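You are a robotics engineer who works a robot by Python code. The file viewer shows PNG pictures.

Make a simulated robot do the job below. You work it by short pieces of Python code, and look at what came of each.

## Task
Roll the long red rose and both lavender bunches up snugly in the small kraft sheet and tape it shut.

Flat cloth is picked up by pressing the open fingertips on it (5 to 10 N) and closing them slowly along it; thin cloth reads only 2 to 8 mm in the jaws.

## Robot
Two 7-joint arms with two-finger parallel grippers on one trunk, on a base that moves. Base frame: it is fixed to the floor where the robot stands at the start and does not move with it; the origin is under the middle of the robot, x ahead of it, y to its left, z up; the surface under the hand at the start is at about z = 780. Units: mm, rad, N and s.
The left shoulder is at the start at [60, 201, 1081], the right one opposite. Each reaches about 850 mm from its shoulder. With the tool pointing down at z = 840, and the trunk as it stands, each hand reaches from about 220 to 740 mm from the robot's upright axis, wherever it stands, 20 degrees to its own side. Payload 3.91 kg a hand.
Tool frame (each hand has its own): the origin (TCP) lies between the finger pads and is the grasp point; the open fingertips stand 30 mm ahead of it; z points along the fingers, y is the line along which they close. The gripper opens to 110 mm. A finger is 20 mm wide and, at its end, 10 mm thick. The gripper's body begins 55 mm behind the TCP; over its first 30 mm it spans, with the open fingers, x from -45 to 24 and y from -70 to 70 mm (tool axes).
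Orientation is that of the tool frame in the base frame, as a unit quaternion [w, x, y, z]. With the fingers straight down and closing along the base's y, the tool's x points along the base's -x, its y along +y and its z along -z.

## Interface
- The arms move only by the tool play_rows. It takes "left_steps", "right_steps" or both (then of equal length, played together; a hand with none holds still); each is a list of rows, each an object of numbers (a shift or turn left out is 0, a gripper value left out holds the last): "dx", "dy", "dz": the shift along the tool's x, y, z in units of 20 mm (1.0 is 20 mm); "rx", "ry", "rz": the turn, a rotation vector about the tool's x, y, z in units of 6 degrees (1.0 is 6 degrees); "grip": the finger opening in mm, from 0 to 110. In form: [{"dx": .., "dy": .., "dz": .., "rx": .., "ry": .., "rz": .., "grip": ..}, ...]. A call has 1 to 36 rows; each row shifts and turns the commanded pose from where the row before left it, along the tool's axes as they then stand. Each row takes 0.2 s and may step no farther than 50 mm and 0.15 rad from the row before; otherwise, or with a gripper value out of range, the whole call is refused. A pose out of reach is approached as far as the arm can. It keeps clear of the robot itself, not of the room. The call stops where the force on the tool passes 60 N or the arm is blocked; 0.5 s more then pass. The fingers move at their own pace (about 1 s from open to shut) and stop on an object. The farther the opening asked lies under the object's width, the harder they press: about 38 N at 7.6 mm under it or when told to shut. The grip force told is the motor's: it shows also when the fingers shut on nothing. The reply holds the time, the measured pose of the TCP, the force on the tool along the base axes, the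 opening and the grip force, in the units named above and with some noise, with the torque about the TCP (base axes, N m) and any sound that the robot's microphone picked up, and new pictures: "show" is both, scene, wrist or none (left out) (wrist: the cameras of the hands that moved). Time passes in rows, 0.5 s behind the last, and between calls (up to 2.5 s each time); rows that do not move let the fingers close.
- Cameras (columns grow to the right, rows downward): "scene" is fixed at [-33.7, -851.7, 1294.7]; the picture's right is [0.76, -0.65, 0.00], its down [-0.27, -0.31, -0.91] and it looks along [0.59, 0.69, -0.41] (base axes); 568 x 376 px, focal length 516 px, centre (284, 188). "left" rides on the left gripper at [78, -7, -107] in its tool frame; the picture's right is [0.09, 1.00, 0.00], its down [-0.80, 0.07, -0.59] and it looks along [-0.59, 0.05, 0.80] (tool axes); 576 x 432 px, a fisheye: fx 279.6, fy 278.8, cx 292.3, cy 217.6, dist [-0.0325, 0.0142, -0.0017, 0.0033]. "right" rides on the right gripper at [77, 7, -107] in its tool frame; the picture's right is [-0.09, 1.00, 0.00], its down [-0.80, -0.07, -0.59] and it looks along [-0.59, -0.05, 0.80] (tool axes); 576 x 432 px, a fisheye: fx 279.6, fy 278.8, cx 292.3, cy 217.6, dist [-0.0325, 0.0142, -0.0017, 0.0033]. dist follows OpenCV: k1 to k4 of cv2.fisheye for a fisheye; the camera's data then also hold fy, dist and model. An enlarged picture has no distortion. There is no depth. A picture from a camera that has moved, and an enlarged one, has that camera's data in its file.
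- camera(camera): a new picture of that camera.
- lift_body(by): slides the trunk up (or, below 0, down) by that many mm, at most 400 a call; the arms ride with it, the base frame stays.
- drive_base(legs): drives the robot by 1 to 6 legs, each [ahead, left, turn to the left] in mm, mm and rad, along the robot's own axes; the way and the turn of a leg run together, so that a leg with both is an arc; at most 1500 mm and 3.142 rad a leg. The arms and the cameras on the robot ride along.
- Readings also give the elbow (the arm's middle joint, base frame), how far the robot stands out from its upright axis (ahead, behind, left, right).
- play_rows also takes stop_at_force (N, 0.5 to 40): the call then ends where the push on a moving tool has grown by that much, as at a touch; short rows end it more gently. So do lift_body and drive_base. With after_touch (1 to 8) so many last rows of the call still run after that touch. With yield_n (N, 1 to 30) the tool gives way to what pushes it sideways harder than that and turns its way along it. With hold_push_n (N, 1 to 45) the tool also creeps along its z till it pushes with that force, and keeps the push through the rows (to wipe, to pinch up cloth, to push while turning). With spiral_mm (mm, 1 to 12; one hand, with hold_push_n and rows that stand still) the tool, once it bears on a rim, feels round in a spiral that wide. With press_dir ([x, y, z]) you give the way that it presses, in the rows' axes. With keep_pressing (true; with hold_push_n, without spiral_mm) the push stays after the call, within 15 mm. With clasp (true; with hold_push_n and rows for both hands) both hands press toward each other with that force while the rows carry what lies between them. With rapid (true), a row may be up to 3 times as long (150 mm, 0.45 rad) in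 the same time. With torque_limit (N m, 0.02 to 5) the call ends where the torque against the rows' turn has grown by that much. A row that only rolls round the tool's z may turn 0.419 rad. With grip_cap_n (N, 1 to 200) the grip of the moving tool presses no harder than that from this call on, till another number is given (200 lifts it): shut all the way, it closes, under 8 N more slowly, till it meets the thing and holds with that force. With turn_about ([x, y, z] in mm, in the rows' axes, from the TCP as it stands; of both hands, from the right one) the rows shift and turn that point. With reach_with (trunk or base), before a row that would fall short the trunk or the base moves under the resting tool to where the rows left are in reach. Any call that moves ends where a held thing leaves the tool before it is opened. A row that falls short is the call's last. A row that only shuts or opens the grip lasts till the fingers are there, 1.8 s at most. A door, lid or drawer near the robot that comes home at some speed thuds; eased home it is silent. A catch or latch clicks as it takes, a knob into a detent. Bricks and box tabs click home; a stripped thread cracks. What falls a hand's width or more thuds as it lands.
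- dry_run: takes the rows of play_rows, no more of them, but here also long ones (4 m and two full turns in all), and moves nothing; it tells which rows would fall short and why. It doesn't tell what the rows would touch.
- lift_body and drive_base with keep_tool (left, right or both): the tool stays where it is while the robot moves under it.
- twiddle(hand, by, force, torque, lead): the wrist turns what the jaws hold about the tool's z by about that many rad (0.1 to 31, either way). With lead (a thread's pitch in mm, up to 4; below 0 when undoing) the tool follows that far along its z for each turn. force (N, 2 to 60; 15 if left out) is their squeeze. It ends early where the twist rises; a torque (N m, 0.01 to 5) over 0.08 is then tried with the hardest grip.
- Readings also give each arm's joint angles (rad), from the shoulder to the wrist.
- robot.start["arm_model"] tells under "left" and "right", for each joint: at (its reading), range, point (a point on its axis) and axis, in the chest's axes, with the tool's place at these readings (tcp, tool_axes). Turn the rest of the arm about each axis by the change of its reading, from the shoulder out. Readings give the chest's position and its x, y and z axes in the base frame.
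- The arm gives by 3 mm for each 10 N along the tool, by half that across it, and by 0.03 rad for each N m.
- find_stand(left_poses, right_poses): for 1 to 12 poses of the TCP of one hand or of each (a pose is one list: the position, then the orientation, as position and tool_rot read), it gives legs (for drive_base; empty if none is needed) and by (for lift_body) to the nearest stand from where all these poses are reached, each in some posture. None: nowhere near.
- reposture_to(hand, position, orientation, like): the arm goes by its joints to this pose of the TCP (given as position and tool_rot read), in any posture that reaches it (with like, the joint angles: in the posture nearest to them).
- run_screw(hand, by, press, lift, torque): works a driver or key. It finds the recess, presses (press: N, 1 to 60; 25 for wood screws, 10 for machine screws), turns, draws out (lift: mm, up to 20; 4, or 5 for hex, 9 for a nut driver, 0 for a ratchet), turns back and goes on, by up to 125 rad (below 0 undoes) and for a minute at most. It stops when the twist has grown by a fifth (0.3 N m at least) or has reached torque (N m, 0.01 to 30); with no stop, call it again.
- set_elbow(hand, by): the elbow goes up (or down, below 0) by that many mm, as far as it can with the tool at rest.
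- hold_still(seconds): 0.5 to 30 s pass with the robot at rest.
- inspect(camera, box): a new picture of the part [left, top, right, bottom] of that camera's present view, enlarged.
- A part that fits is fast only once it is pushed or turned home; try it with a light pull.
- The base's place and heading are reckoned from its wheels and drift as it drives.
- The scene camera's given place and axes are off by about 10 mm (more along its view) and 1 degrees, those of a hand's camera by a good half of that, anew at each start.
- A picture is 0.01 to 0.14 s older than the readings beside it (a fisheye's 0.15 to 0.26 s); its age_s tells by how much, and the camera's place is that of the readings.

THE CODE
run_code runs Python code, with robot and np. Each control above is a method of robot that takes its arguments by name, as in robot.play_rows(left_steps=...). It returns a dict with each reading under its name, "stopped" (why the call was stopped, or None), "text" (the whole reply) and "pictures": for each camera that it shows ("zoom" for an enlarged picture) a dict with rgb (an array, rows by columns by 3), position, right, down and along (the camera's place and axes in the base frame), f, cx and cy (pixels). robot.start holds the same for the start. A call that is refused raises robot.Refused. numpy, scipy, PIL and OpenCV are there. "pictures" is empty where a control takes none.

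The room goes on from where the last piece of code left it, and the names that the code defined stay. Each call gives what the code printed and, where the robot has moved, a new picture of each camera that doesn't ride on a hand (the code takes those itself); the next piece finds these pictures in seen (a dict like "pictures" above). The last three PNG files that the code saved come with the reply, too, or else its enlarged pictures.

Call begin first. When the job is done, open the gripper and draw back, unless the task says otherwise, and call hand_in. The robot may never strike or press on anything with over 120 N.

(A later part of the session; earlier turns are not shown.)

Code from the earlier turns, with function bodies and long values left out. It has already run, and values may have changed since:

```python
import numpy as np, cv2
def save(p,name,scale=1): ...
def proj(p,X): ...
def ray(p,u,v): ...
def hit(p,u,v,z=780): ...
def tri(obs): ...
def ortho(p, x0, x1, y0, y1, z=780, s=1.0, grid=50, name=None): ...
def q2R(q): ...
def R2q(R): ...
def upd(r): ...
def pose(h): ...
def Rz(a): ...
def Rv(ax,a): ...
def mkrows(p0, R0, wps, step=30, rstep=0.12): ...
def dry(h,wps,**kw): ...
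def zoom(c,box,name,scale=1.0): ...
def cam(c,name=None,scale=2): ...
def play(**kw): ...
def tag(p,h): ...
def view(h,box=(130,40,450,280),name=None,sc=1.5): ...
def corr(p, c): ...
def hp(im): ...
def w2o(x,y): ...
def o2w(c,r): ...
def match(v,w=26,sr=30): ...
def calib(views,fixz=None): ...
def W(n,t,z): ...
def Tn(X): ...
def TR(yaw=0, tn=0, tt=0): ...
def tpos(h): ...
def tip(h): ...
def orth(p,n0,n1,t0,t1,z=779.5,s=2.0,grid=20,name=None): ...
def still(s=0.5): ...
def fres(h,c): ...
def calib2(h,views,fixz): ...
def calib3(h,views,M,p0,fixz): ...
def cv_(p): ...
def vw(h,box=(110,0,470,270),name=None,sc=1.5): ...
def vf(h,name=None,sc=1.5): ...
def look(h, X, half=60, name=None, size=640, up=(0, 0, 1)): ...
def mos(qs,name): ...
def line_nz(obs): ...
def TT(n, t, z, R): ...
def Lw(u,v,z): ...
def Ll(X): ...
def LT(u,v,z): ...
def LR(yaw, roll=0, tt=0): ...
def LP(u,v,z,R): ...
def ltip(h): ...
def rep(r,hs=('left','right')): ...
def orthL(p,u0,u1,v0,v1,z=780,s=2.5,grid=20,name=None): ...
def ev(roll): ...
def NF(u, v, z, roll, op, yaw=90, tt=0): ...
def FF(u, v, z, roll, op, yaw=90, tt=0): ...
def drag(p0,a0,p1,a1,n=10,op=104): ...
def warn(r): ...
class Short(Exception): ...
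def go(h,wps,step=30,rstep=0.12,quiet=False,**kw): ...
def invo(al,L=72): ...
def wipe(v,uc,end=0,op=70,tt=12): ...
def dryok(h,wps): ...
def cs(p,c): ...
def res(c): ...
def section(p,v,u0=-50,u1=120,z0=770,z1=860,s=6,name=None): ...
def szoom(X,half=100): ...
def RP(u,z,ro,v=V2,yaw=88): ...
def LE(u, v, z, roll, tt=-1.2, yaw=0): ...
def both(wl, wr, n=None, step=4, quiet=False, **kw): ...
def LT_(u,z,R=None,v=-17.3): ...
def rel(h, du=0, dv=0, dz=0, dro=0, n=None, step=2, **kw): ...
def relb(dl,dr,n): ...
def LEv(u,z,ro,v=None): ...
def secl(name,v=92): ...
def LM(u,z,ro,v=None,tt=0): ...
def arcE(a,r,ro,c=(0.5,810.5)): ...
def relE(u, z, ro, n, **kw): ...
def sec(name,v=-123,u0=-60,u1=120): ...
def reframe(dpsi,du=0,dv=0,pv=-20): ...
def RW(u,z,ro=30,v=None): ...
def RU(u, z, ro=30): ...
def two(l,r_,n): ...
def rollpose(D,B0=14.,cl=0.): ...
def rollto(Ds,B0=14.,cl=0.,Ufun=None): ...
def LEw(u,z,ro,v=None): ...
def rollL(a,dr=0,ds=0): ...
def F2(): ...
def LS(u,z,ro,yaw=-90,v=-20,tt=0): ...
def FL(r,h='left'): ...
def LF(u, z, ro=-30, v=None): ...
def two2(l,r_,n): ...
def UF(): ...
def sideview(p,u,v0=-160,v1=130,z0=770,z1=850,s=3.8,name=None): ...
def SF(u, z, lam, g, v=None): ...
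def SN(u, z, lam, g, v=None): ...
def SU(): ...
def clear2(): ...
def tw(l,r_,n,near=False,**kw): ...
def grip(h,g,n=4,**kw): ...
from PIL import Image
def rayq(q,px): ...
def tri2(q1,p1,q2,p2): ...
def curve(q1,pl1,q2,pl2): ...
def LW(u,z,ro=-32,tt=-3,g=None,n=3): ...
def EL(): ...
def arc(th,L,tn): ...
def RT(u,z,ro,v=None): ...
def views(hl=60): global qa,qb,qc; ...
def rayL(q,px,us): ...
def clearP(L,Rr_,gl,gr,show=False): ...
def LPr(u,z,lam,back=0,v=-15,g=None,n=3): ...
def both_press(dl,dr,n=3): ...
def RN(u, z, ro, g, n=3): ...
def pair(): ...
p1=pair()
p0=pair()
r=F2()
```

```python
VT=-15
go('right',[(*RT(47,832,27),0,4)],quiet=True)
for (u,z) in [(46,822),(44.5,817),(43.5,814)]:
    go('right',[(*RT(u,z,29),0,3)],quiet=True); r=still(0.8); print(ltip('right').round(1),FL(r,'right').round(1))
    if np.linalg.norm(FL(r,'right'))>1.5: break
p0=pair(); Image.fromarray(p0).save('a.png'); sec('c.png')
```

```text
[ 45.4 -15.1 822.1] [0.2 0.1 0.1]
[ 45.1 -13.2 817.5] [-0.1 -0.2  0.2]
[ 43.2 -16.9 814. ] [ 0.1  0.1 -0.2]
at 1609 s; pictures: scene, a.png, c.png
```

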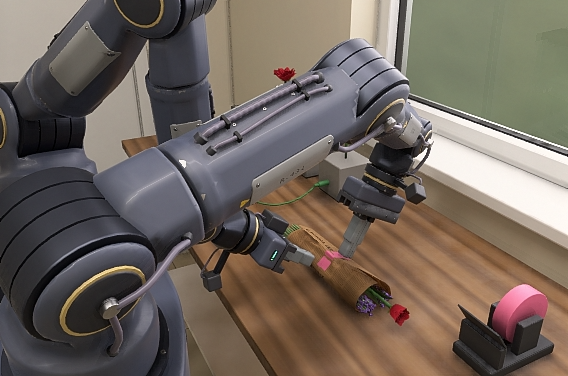

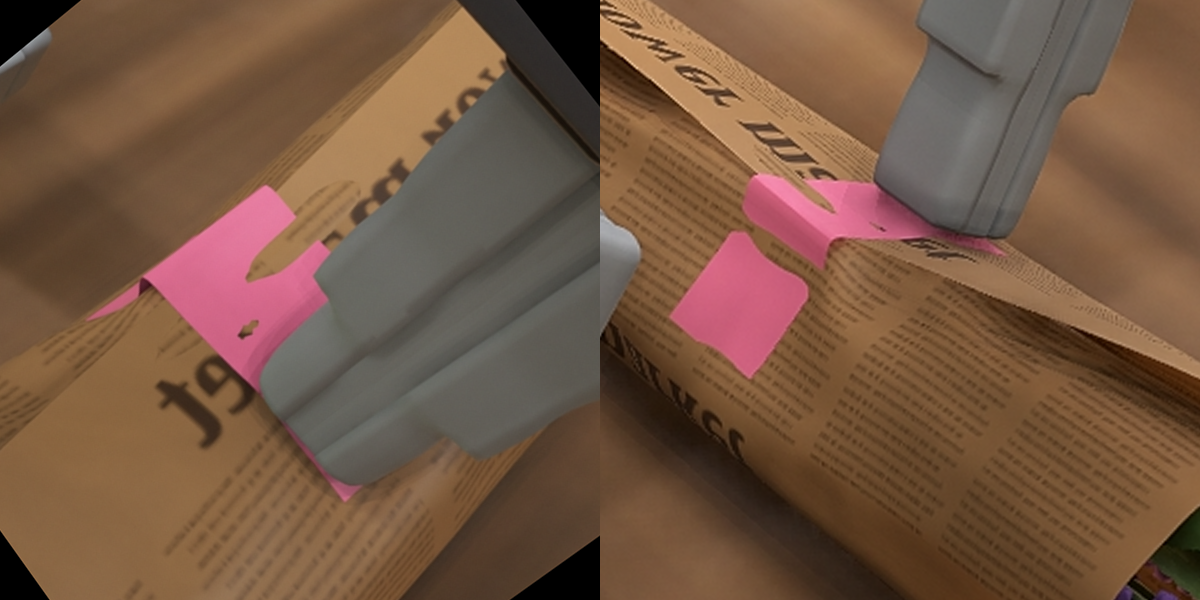

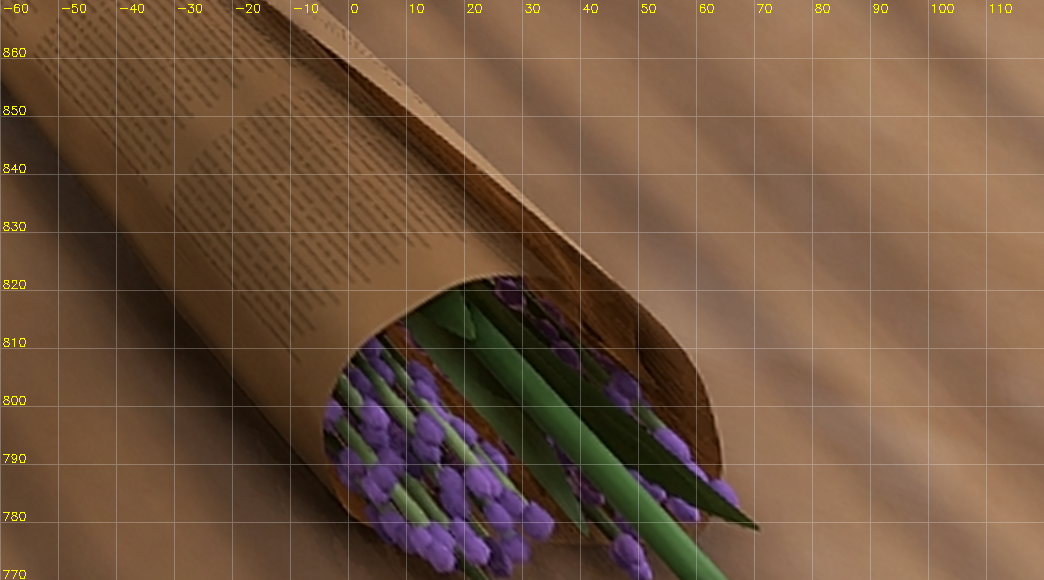

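```python
for (u,z) in [(44.5,811),(44,808.5),(43.5,806.5)]:
    go('right',[(*RT(u,z,31),0,3)],quiet=True); r=still(1.0); print(ltip('right').round(1),FL(r,'right').round(1))
    if np.linalg.norm(FL(r,'right'))>1.0: break
p0=pair(); sec('c.png')
go('right',[(*RT(48,818,30),0,4),(*RT(60,845,28),0,3)],quiet=True); r=F2()
p1=pair(); Image.fromarray(np.vstack([p0,p1])).save('a.png')
sec('b.png')
```

```text
[ 44.  -14.3 810.5] [-0.1 -0.4  0.1]
[ 44.9 -16.4 809.1] [ 0.1 -0.   0.2]
[ 42.9 -14.3 806.6] [ 0.2 -0.4  0.9]
t=1617.5 stop=None
 left ltip=[-28.  -14.5 828.8] F=[ 0.3 -0.1 -0.1] op=0.2 gf=29.5
 right ltip=[ 59.9 -13.9 844.8] F=[0.1 0.4 0. ] op=0.1 gf=28.8
at 1618 s; pictures: scene, c.png, a.png, b.png
```

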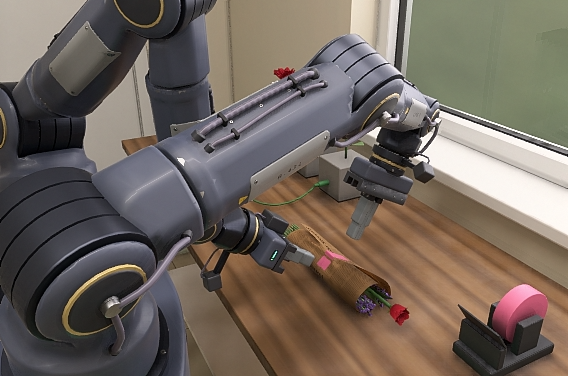

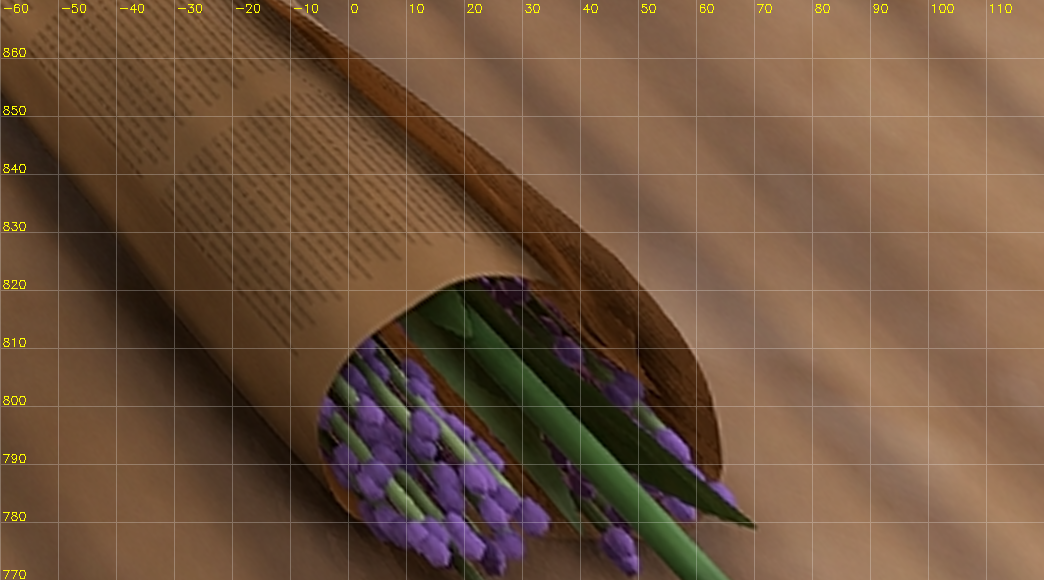

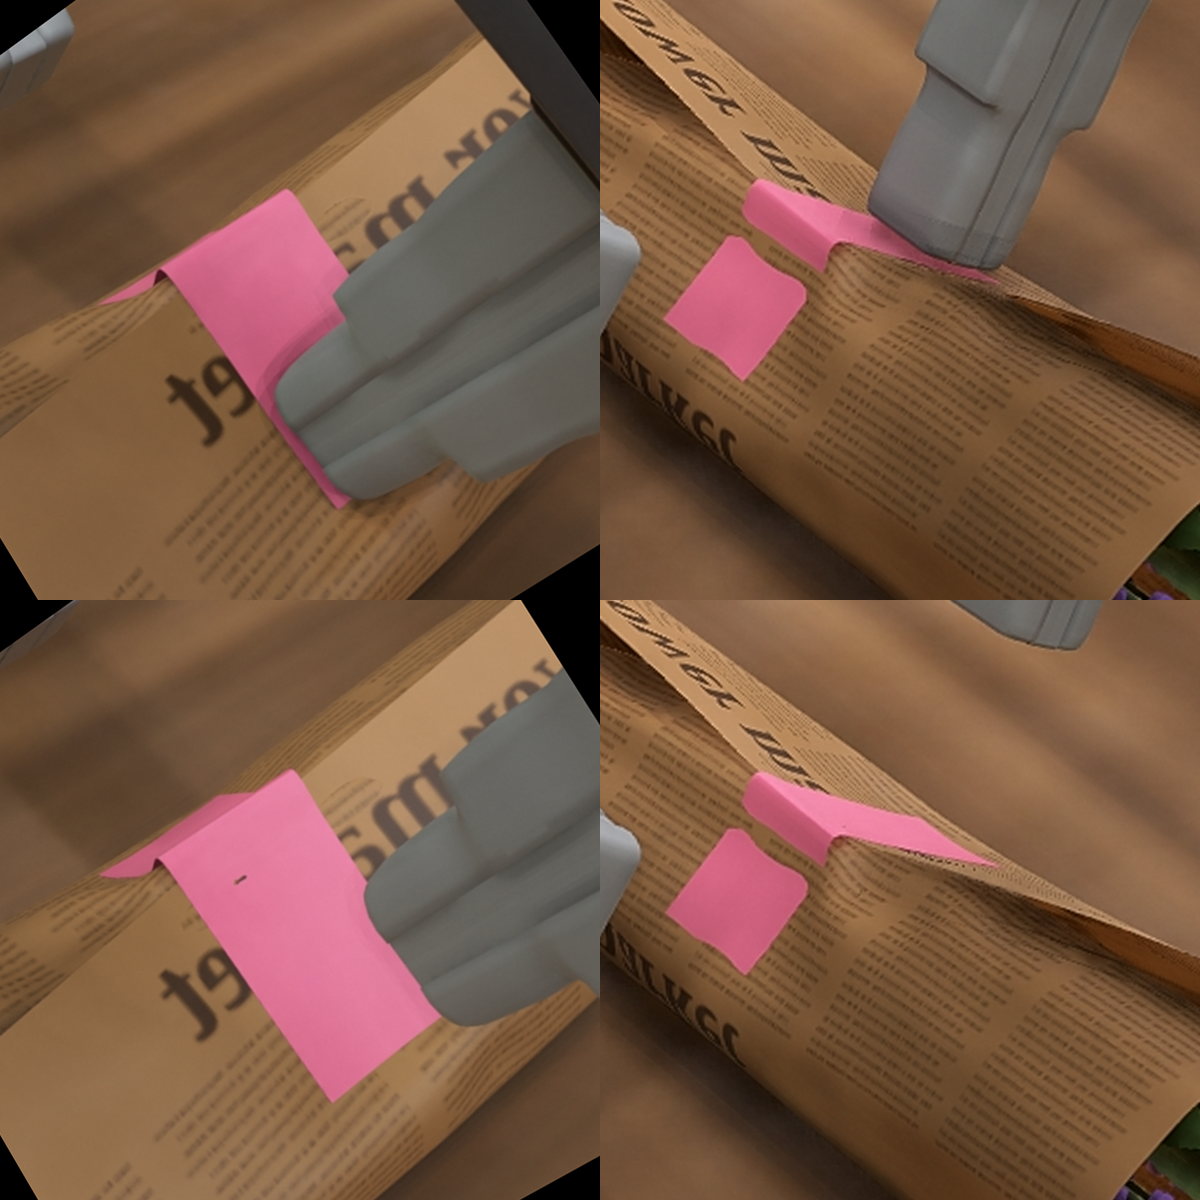

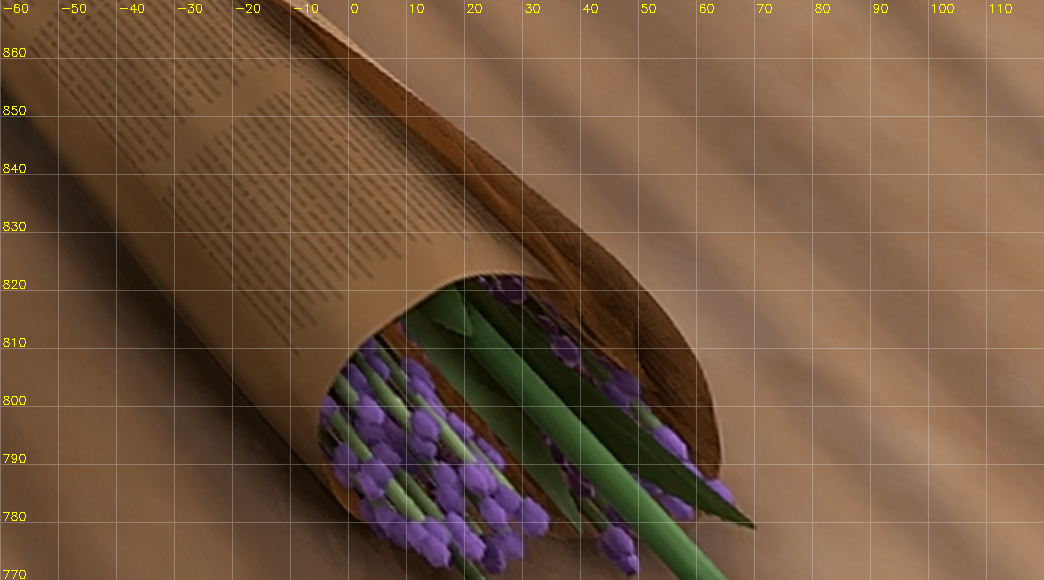

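```python
p,R=pose('left')
R1=LR(-30,-35,-5); R2=LR(-70,-25,-12); R3=LR(-90,-8,-25)
w=[(p-R[:,2]*30+np.array([0,0,25.]),R,70),(LP(-30,50,890,R1),R1,70),(LP(-25,100,890,R2),R2,70),(LP(0,132,852,R3),R3,70)]
print(dryok('left',w)); go('left',w,quiet=True)
R4=LR(90,5,12)
w=[(*RT(50,885,20,v=-50),70),(LP(28,-125,882,R4),R4,70)]
print(dryok('right',w)); go('right',w,quiet=True); r=F2()
secl('a.png',96)
qa=look('right',LT(28,-115,810),70,size=900); section(qa,-122,u0=-40,u1=100,z0=770,z1=860,name='b.png')
qb=look('scene',LT(20,-20,815),150,size=900,name='c.png')
```

```text
True
True
t=1624.3 stop=None
 left ltip=[ -0.1 131.  851.3] F=[-0.1 -0.   0. ] op=69.7 gf=0.0
 right ltip=[  28.  -127.   880.5] F=[-0.2 -0.1  0.3] op=70.0 gf=0.1
at 1624 s; pictures: scene, a.png, b.png, c.png
```

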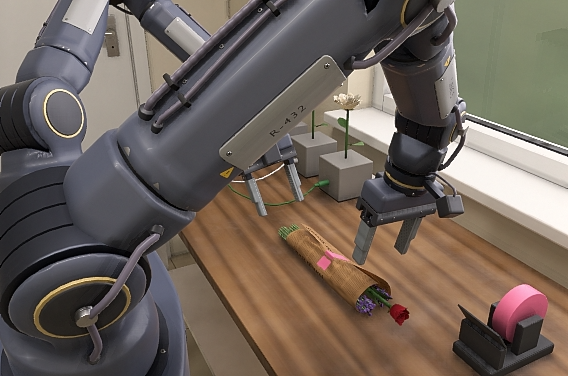

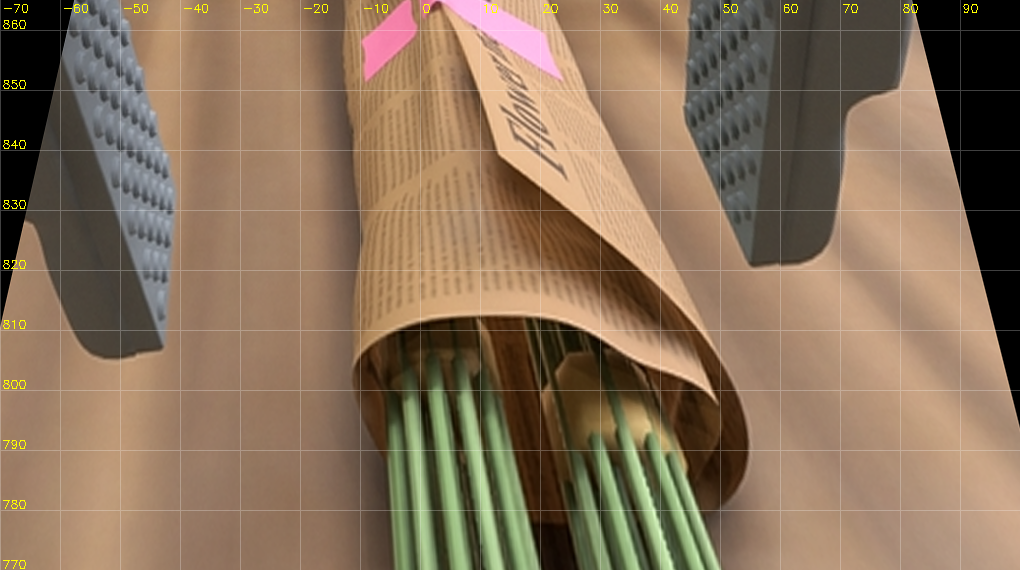

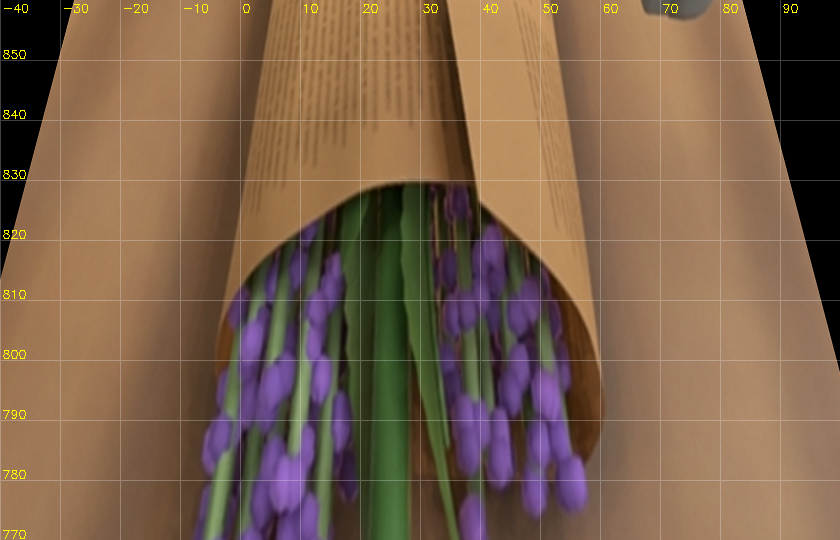

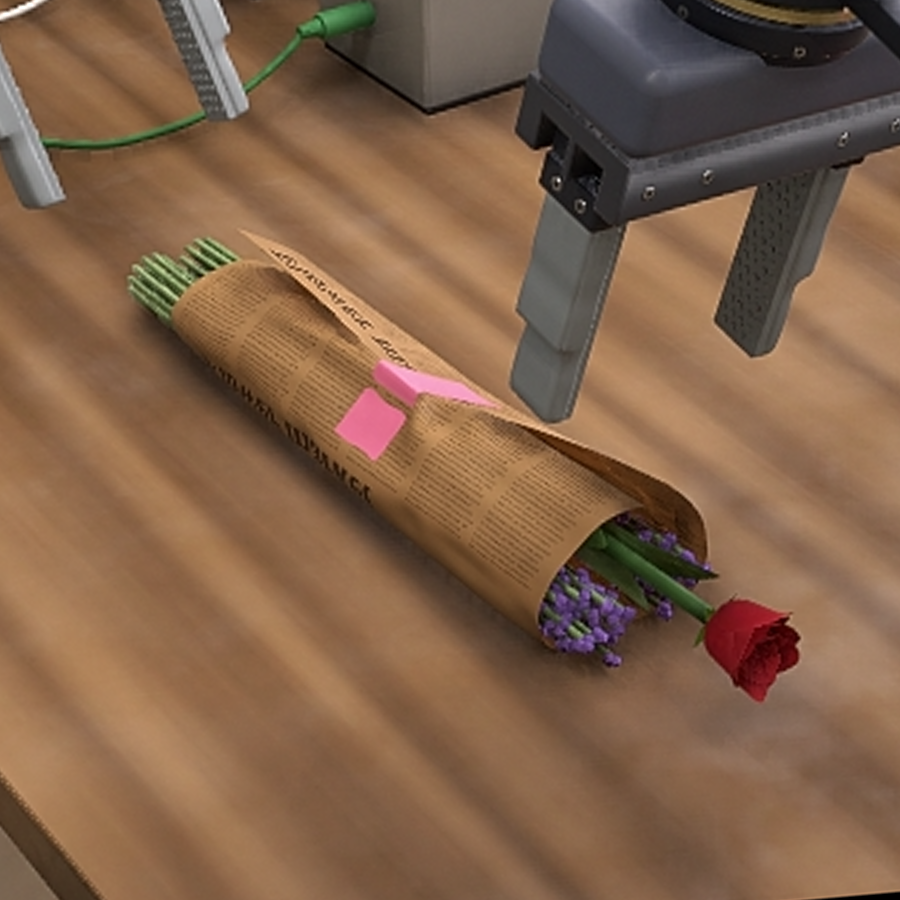

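```python
go('right',[(LP(40,-160,930,R4),R4,70)],quiet=True)
def LD(u,z,v,ro=0,g=None,n=3): return (*LM(u,z,ro,v=v),g,n)
Rm=LR(-45,0,-10)
w=[(LP(10,110,885,Rm),Rm,30),LD(34,860,66,5,28,None)[:3],LD(34,840,66,5,28,4)]
print(dryok('left',w)); go('left',w,quiet=True)
for (u,z) in [(33,828),(30,818),(27,811),(26,807)]:
    go('left',[LD(u,z,66,5,n=4)],quiet=True); r=still(0.6); print(ltip('left').round(1),FL(r).round(1))
    if np.linalg.norm(FL(r))>1.3: break
qb=look('scene',LT(20,20,815),120,size=900,name='c.png')
qc=look('left',LT(20,50,810),90,size=900,name='b.png')
```

```text
True
[ 33.4  65.2 827.7] [ 0.1  0.  -0.1]
[ 31.7  67.3 819.6] [-0.4 -0.2  0. ]
[ 24.2  66.6 812. ] [ 0.4 -0.   1.1]
[ 27.4  66.2 806.6] [-0.2 -0.2  2.4]
at 1637 s; pictures: scene, c.png, b.png
```

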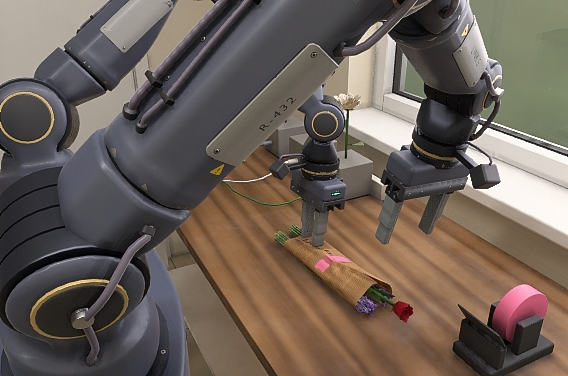

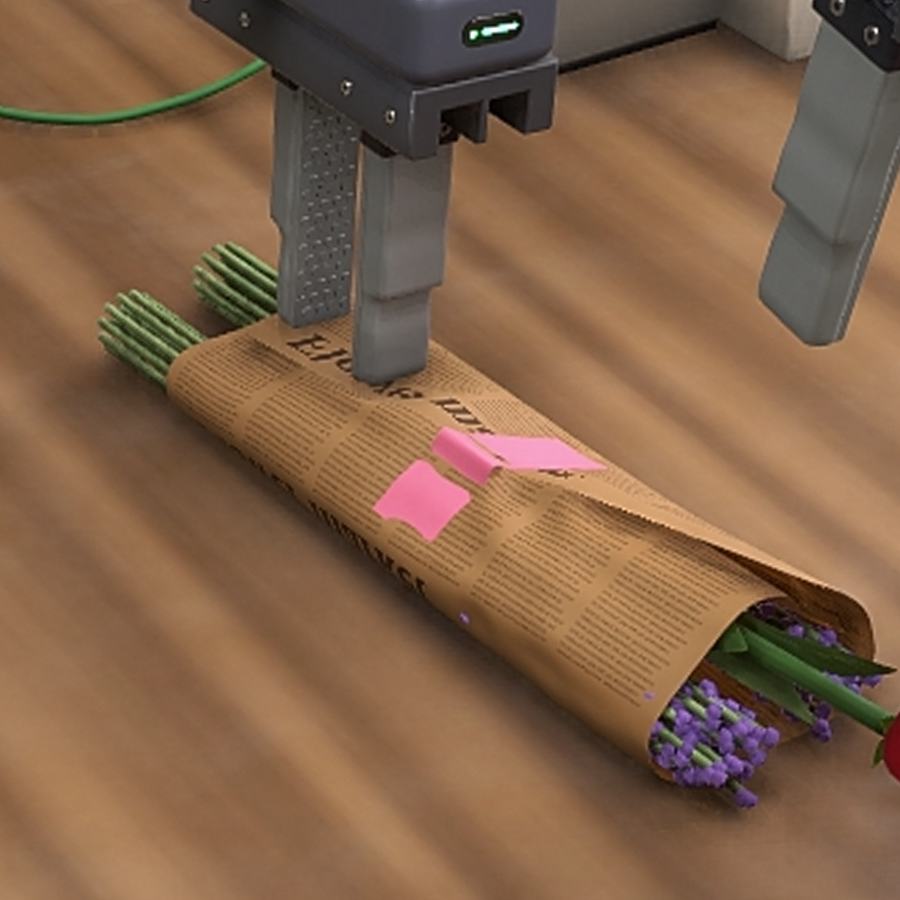

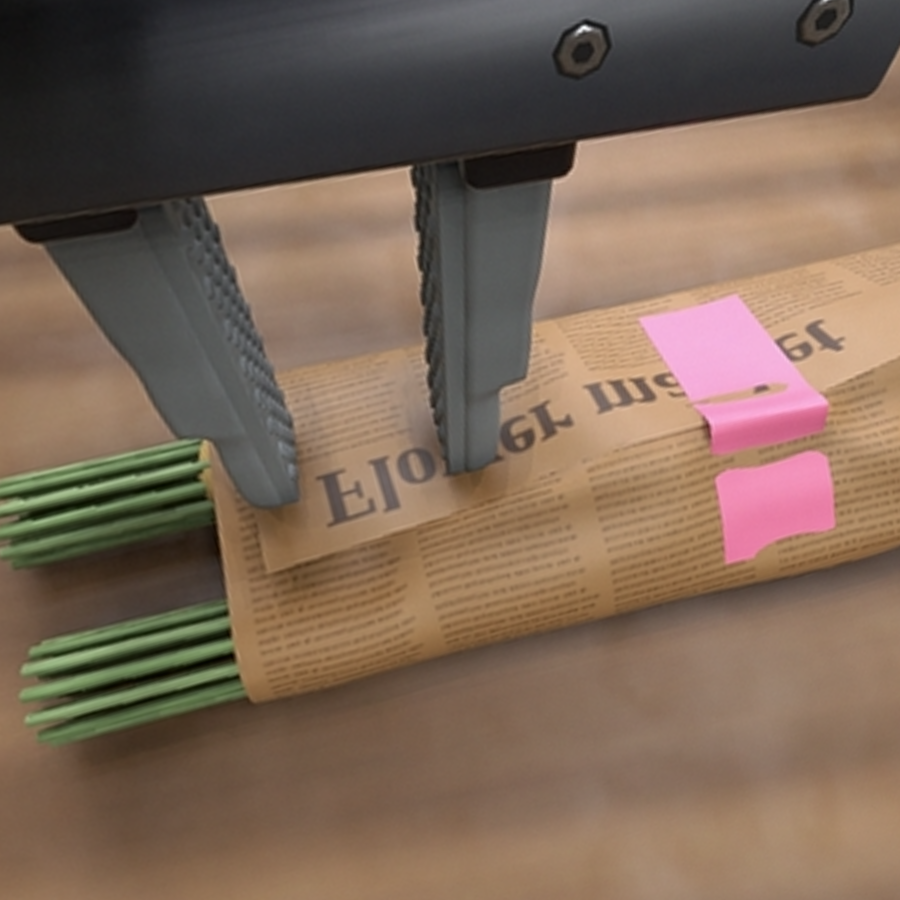

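```python
go('left',[LD(29,815,66,5,n=4),LD(36,835,66,5,n=4),LD(36,865,66,5,n=2)],quiet=True)
R3=LR(-90,-8,-25)
w=[(LP(10,110,885,Rm),Rm,70),(LP(5,132,852,R3),R3,70)]
go('left',w,quiet=True); r=F2()
secl('a.png',96); sec('b.png')
qb=look('scene',LT(20,-20,815),150,size=900,name='c.png')
```

```text
t=1643.5 stop=None
 left ltip=[  7.  132.  852.8] F=[ 0.  -0.3 -0.2] op=69.9 gf=0.0
 right ltip=[  38.6 -160.   930.6] F=[-0.1 -0.4  0.4] op=70.0 gf=0.2
at 1643 s; pictures: scene, a.png, b.png, c.png
```

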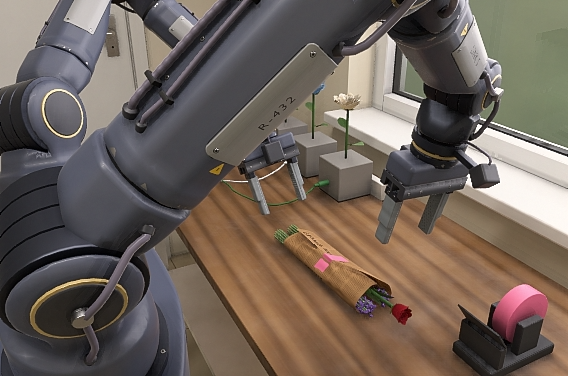

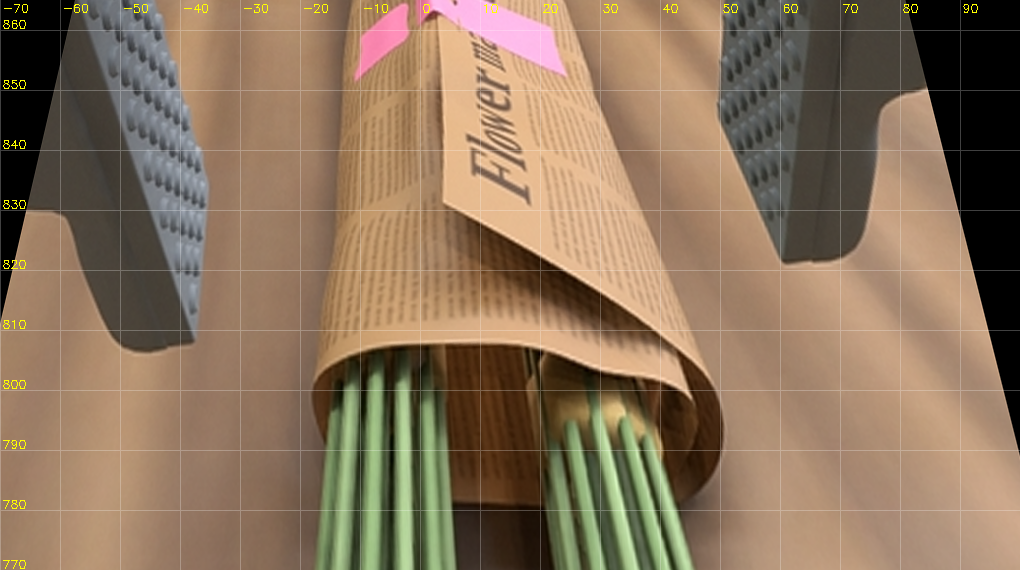

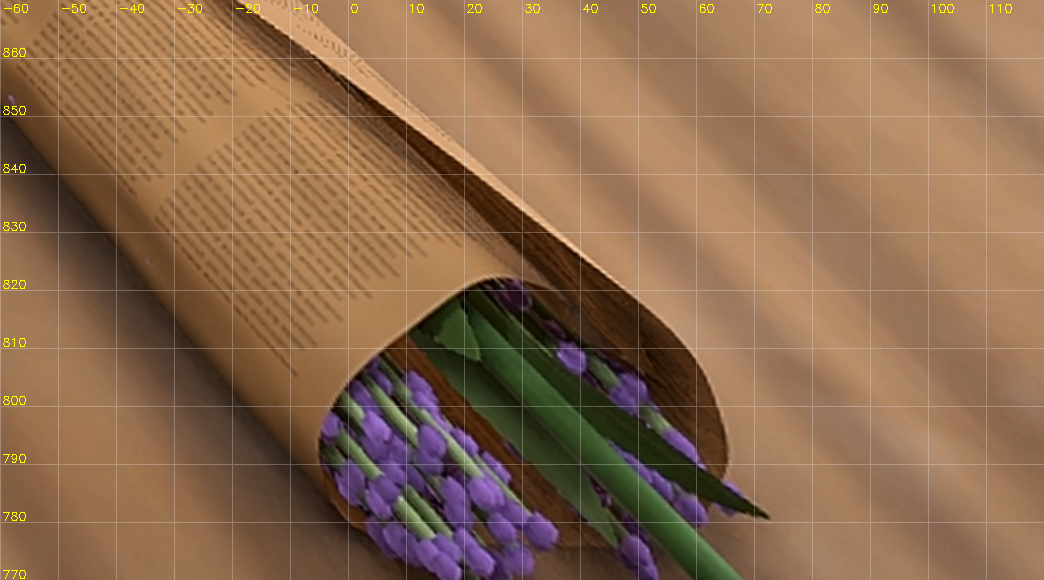

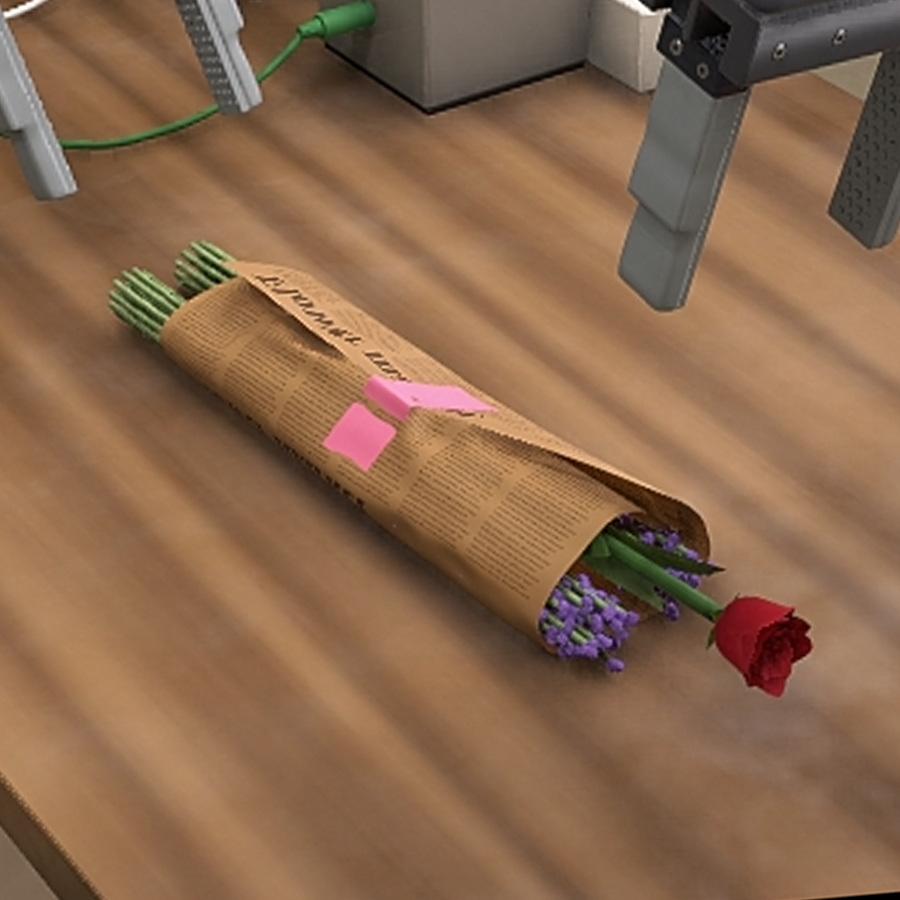

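```python
def RS(u,z,v,g,n=None,ro=0): return (*LS(u,z,ro,yaw=90,v=v),g,n)
w=[RS(28,880,-98,92),RS(28,835,-98,92,4)]
print(dryok('right',w)); go('right',w,quiet=True); r=F2()
qa=look('right',LT(28,-110,800),70,size=900); section(qa,-100,u0=-40,u1=100,z0=770,z1=860,name='b.png')
orthL(qa,-40,100,-170,-50,z=795,s=6,grid=10,name='a.png')
```

```text
True
t=1645.8 stop=None
 left ltip=[  7.  132.2 852.8] F=[ 0.2  0.1 -0.1] op=69.9 gf=0.0
 right ltip=[ 27.8 -97.7 834.1] F=[0.1 0.3 0.1] op=92.0 gf=0.1
at 1646 s; pictures: scene, b.png, a.png
```

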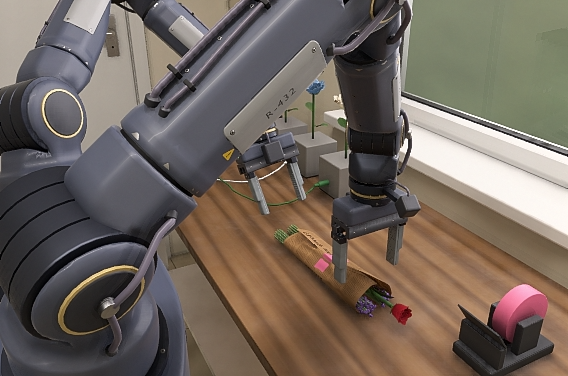

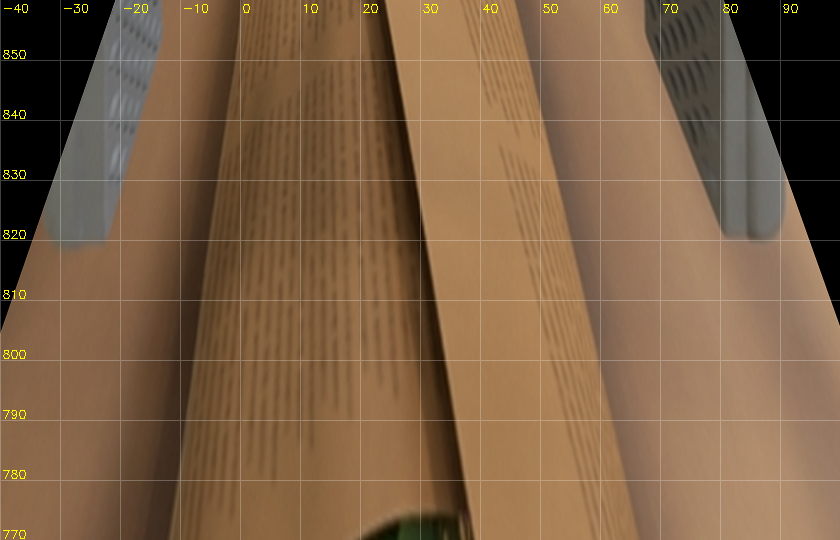

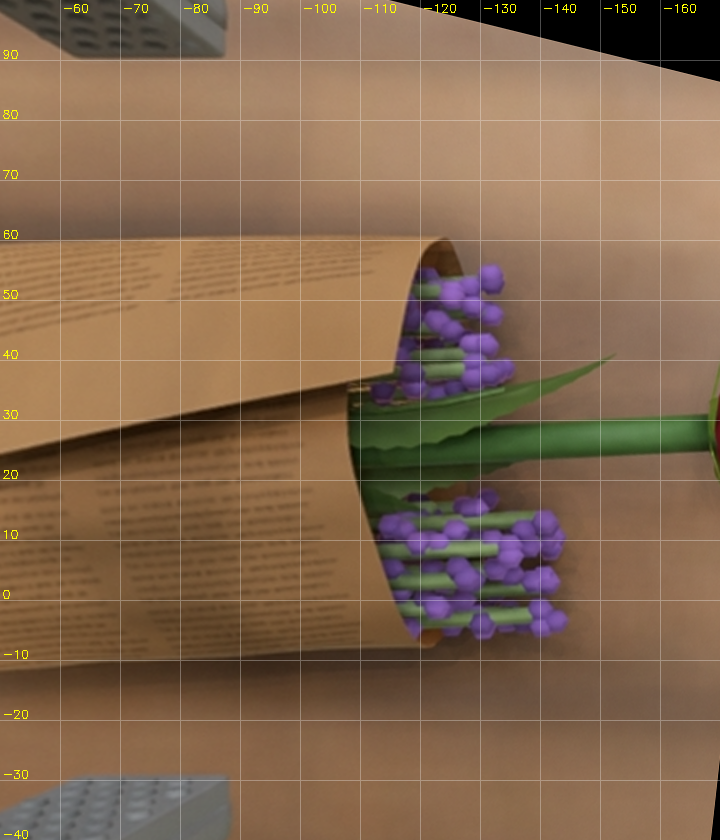

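```python
go('right',[RS(25.7,800,-95,88,3),RS(25.7,787.5,-95,84,4)],quiet=True,grip_cap_n=3); r=F2()
ims=[]
for g in (72,67,62):
    r=grip('right',g,7); r=still(0.8); print(g,r['right_opening'],r['right_gripper_force'],FL(r,'right').round(1))
sec('b.png')
qb=look('scene',LT(20,-40,815),130,size=900,name='c.png')
qa=look('right',LT(26,-115,800),70,size=900,name='a.png',up=(0,1,0))
```

```text
t=1648.1 stop=None
 left ltip=[  7.  132.2 852.7] F=[ 0.   0.2 -0.1] op=69.9 gf=0.0
 right ltip=[ 26.8 -93.4 787.8] F=[-0.   0.3  0.3] op=84.0 gf=0.1
72 72.1 0.0 [-0.1 -0.1  0.1]
67 66.0 0.0 [ 0.  -0.  -0.1]
62 62.4 0.6 [-0.1  0.3  0.4]
at 1663 s; pictures: scene, b.png, c.png, a.png
```

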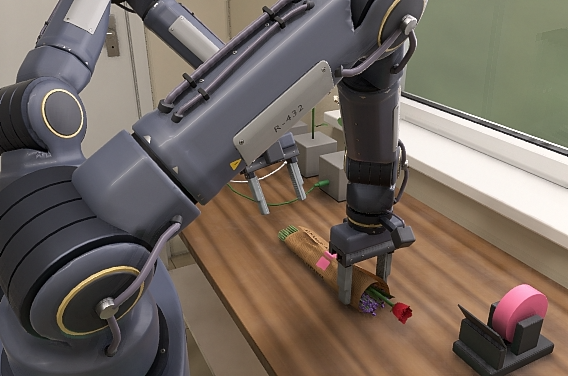

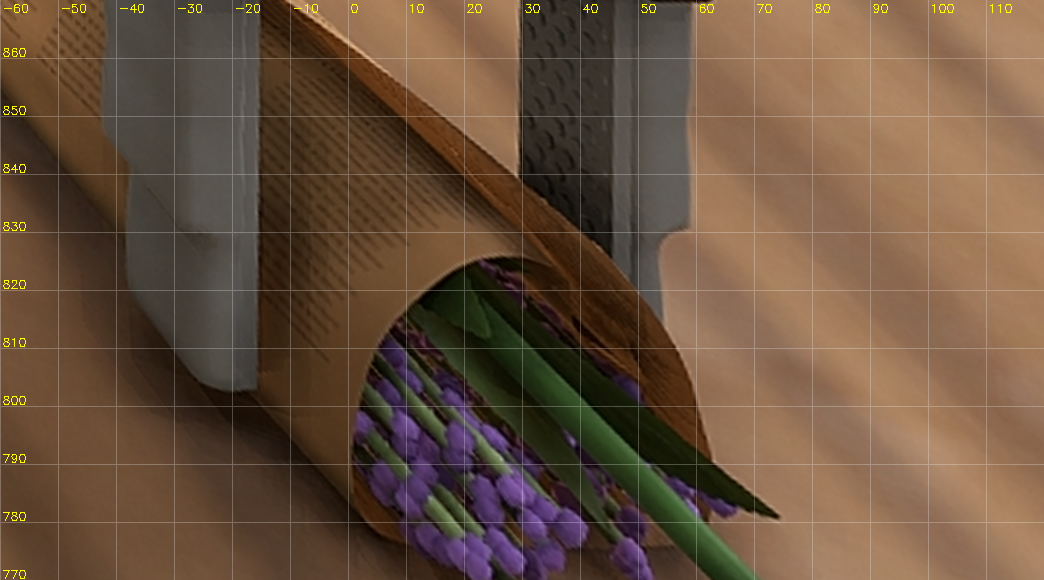

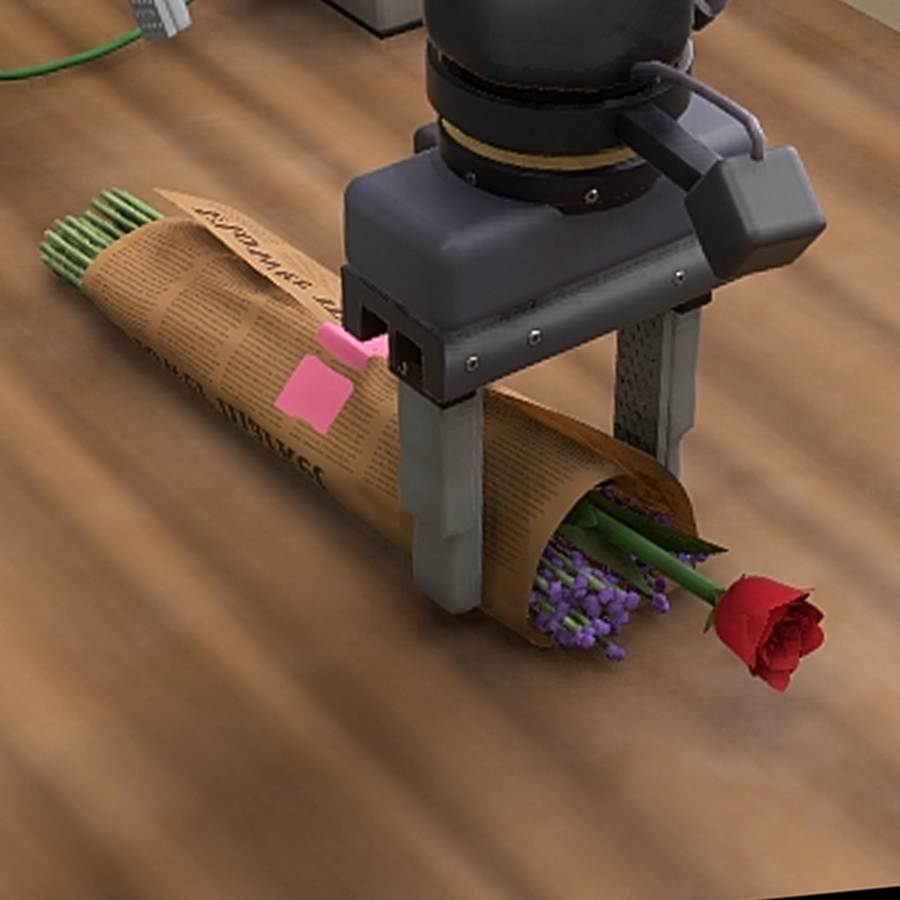

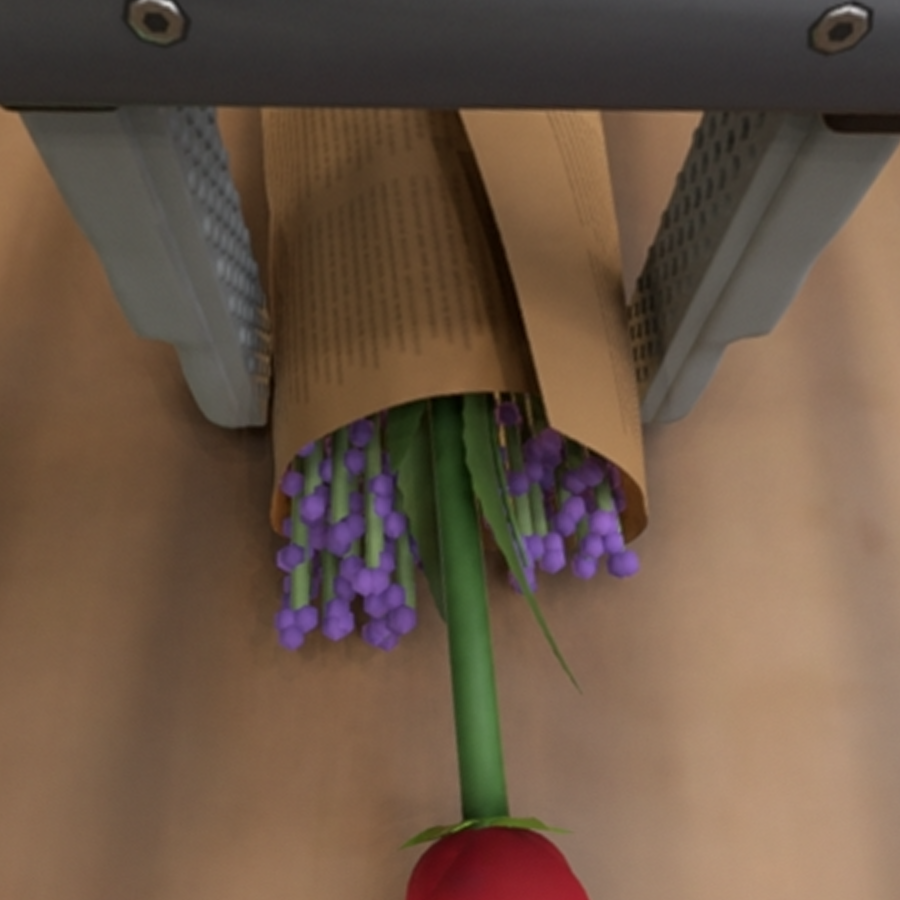

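```python
r=grip('right',86,6,grip_cap_n=8); r=still(0.6)
go('right',[RS(26,835,-95,90,5),RS(28,885,-110,90,3)],quiet=True,grip_cap_n=200); r=F2()
secl('a.png',96); sec('b.png')
qb=look('scene',LT(20,-20,815),150,size=900,name='c.png')
```

```text
t=1667.6 stop=None
 left ltip=[  7.  132.2 852.8] F=[-0.   0.1 -0.2] op=69.9 gf=0.0
 right ltip=[  28.1 -111.4  884.7] F=[-0.4  0.3 -0.4] op=90.1 gf=0.1
at 1668 s; pictures: scene, a.png, b.png, c.png
```

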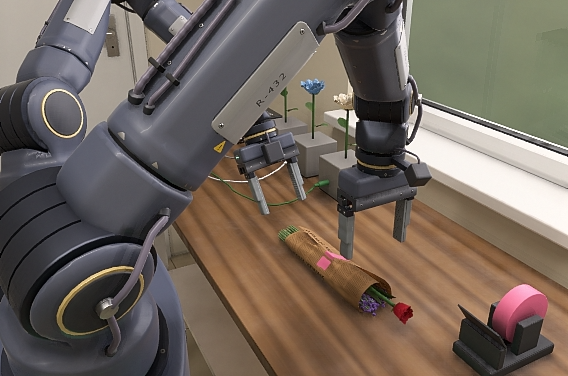

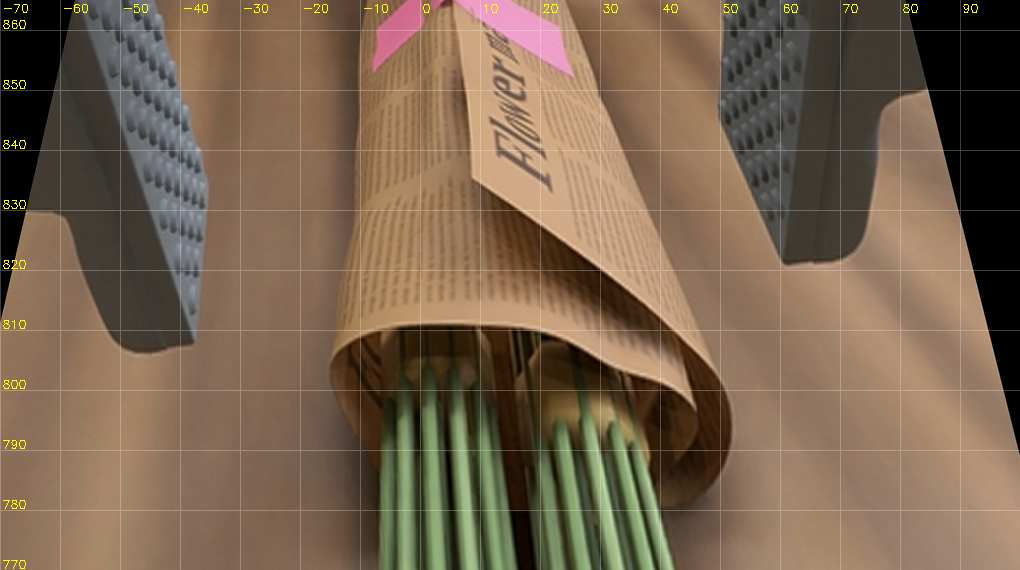

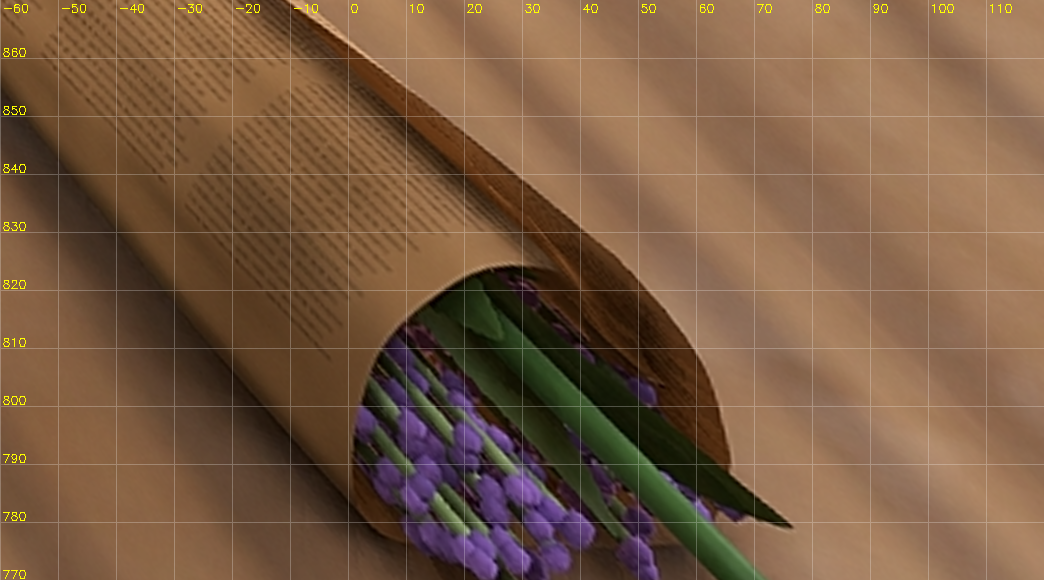

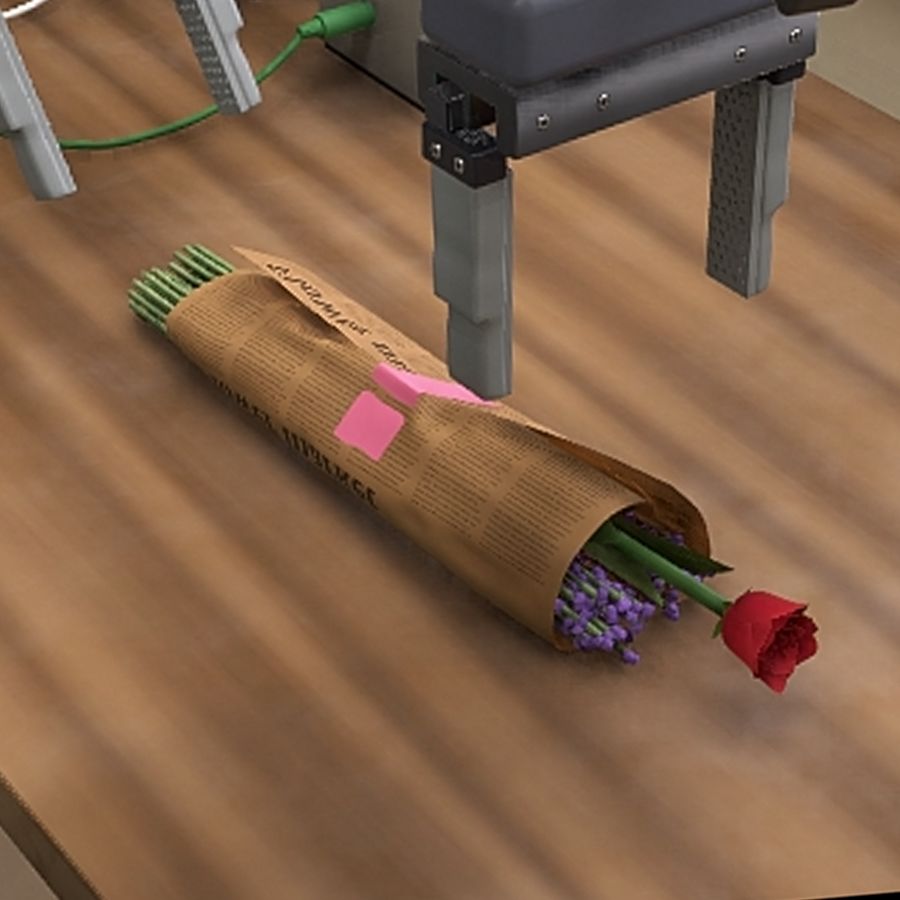

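```python
go('right',[(*RT(60,865,20,v=-102),0,5),(*RT(58,835,32,v=-102),0,4)],quiet=True)
for (u,z) in [(54,823),(50,817),(47.5,813.5),(45.5,810.5),(44,808)]:
    go('right',[(*RT(u,z,33,v=-102),0,3)],quiet=True); r=still(0.8); print(ltip('right').round(1),FL(r,'right').round(1))
    if np.linalg.norm(FL(r,'right'))>1.2: break
sec('b.png')
qb=look('scene',LT(20,-40,815),130,size=900,name='c.png')
```

```text
[  54.1 -101.6  822. ] [-0.2 -0.3  0.2]
[  50.6 -103.   816.2] [ 0.2 -0.1 -0.2]
[  46.9 -101.5  815.3] [-0.2 -0.1 -0. ]
[  45.6 -102.3  809. ] [-0.1 -0.1  0.3]
[  44.8 -100.6  809.1] [ 0.5 -0.3  0.5]
at 1679 s; pictures: scene, b.png, c.png
```

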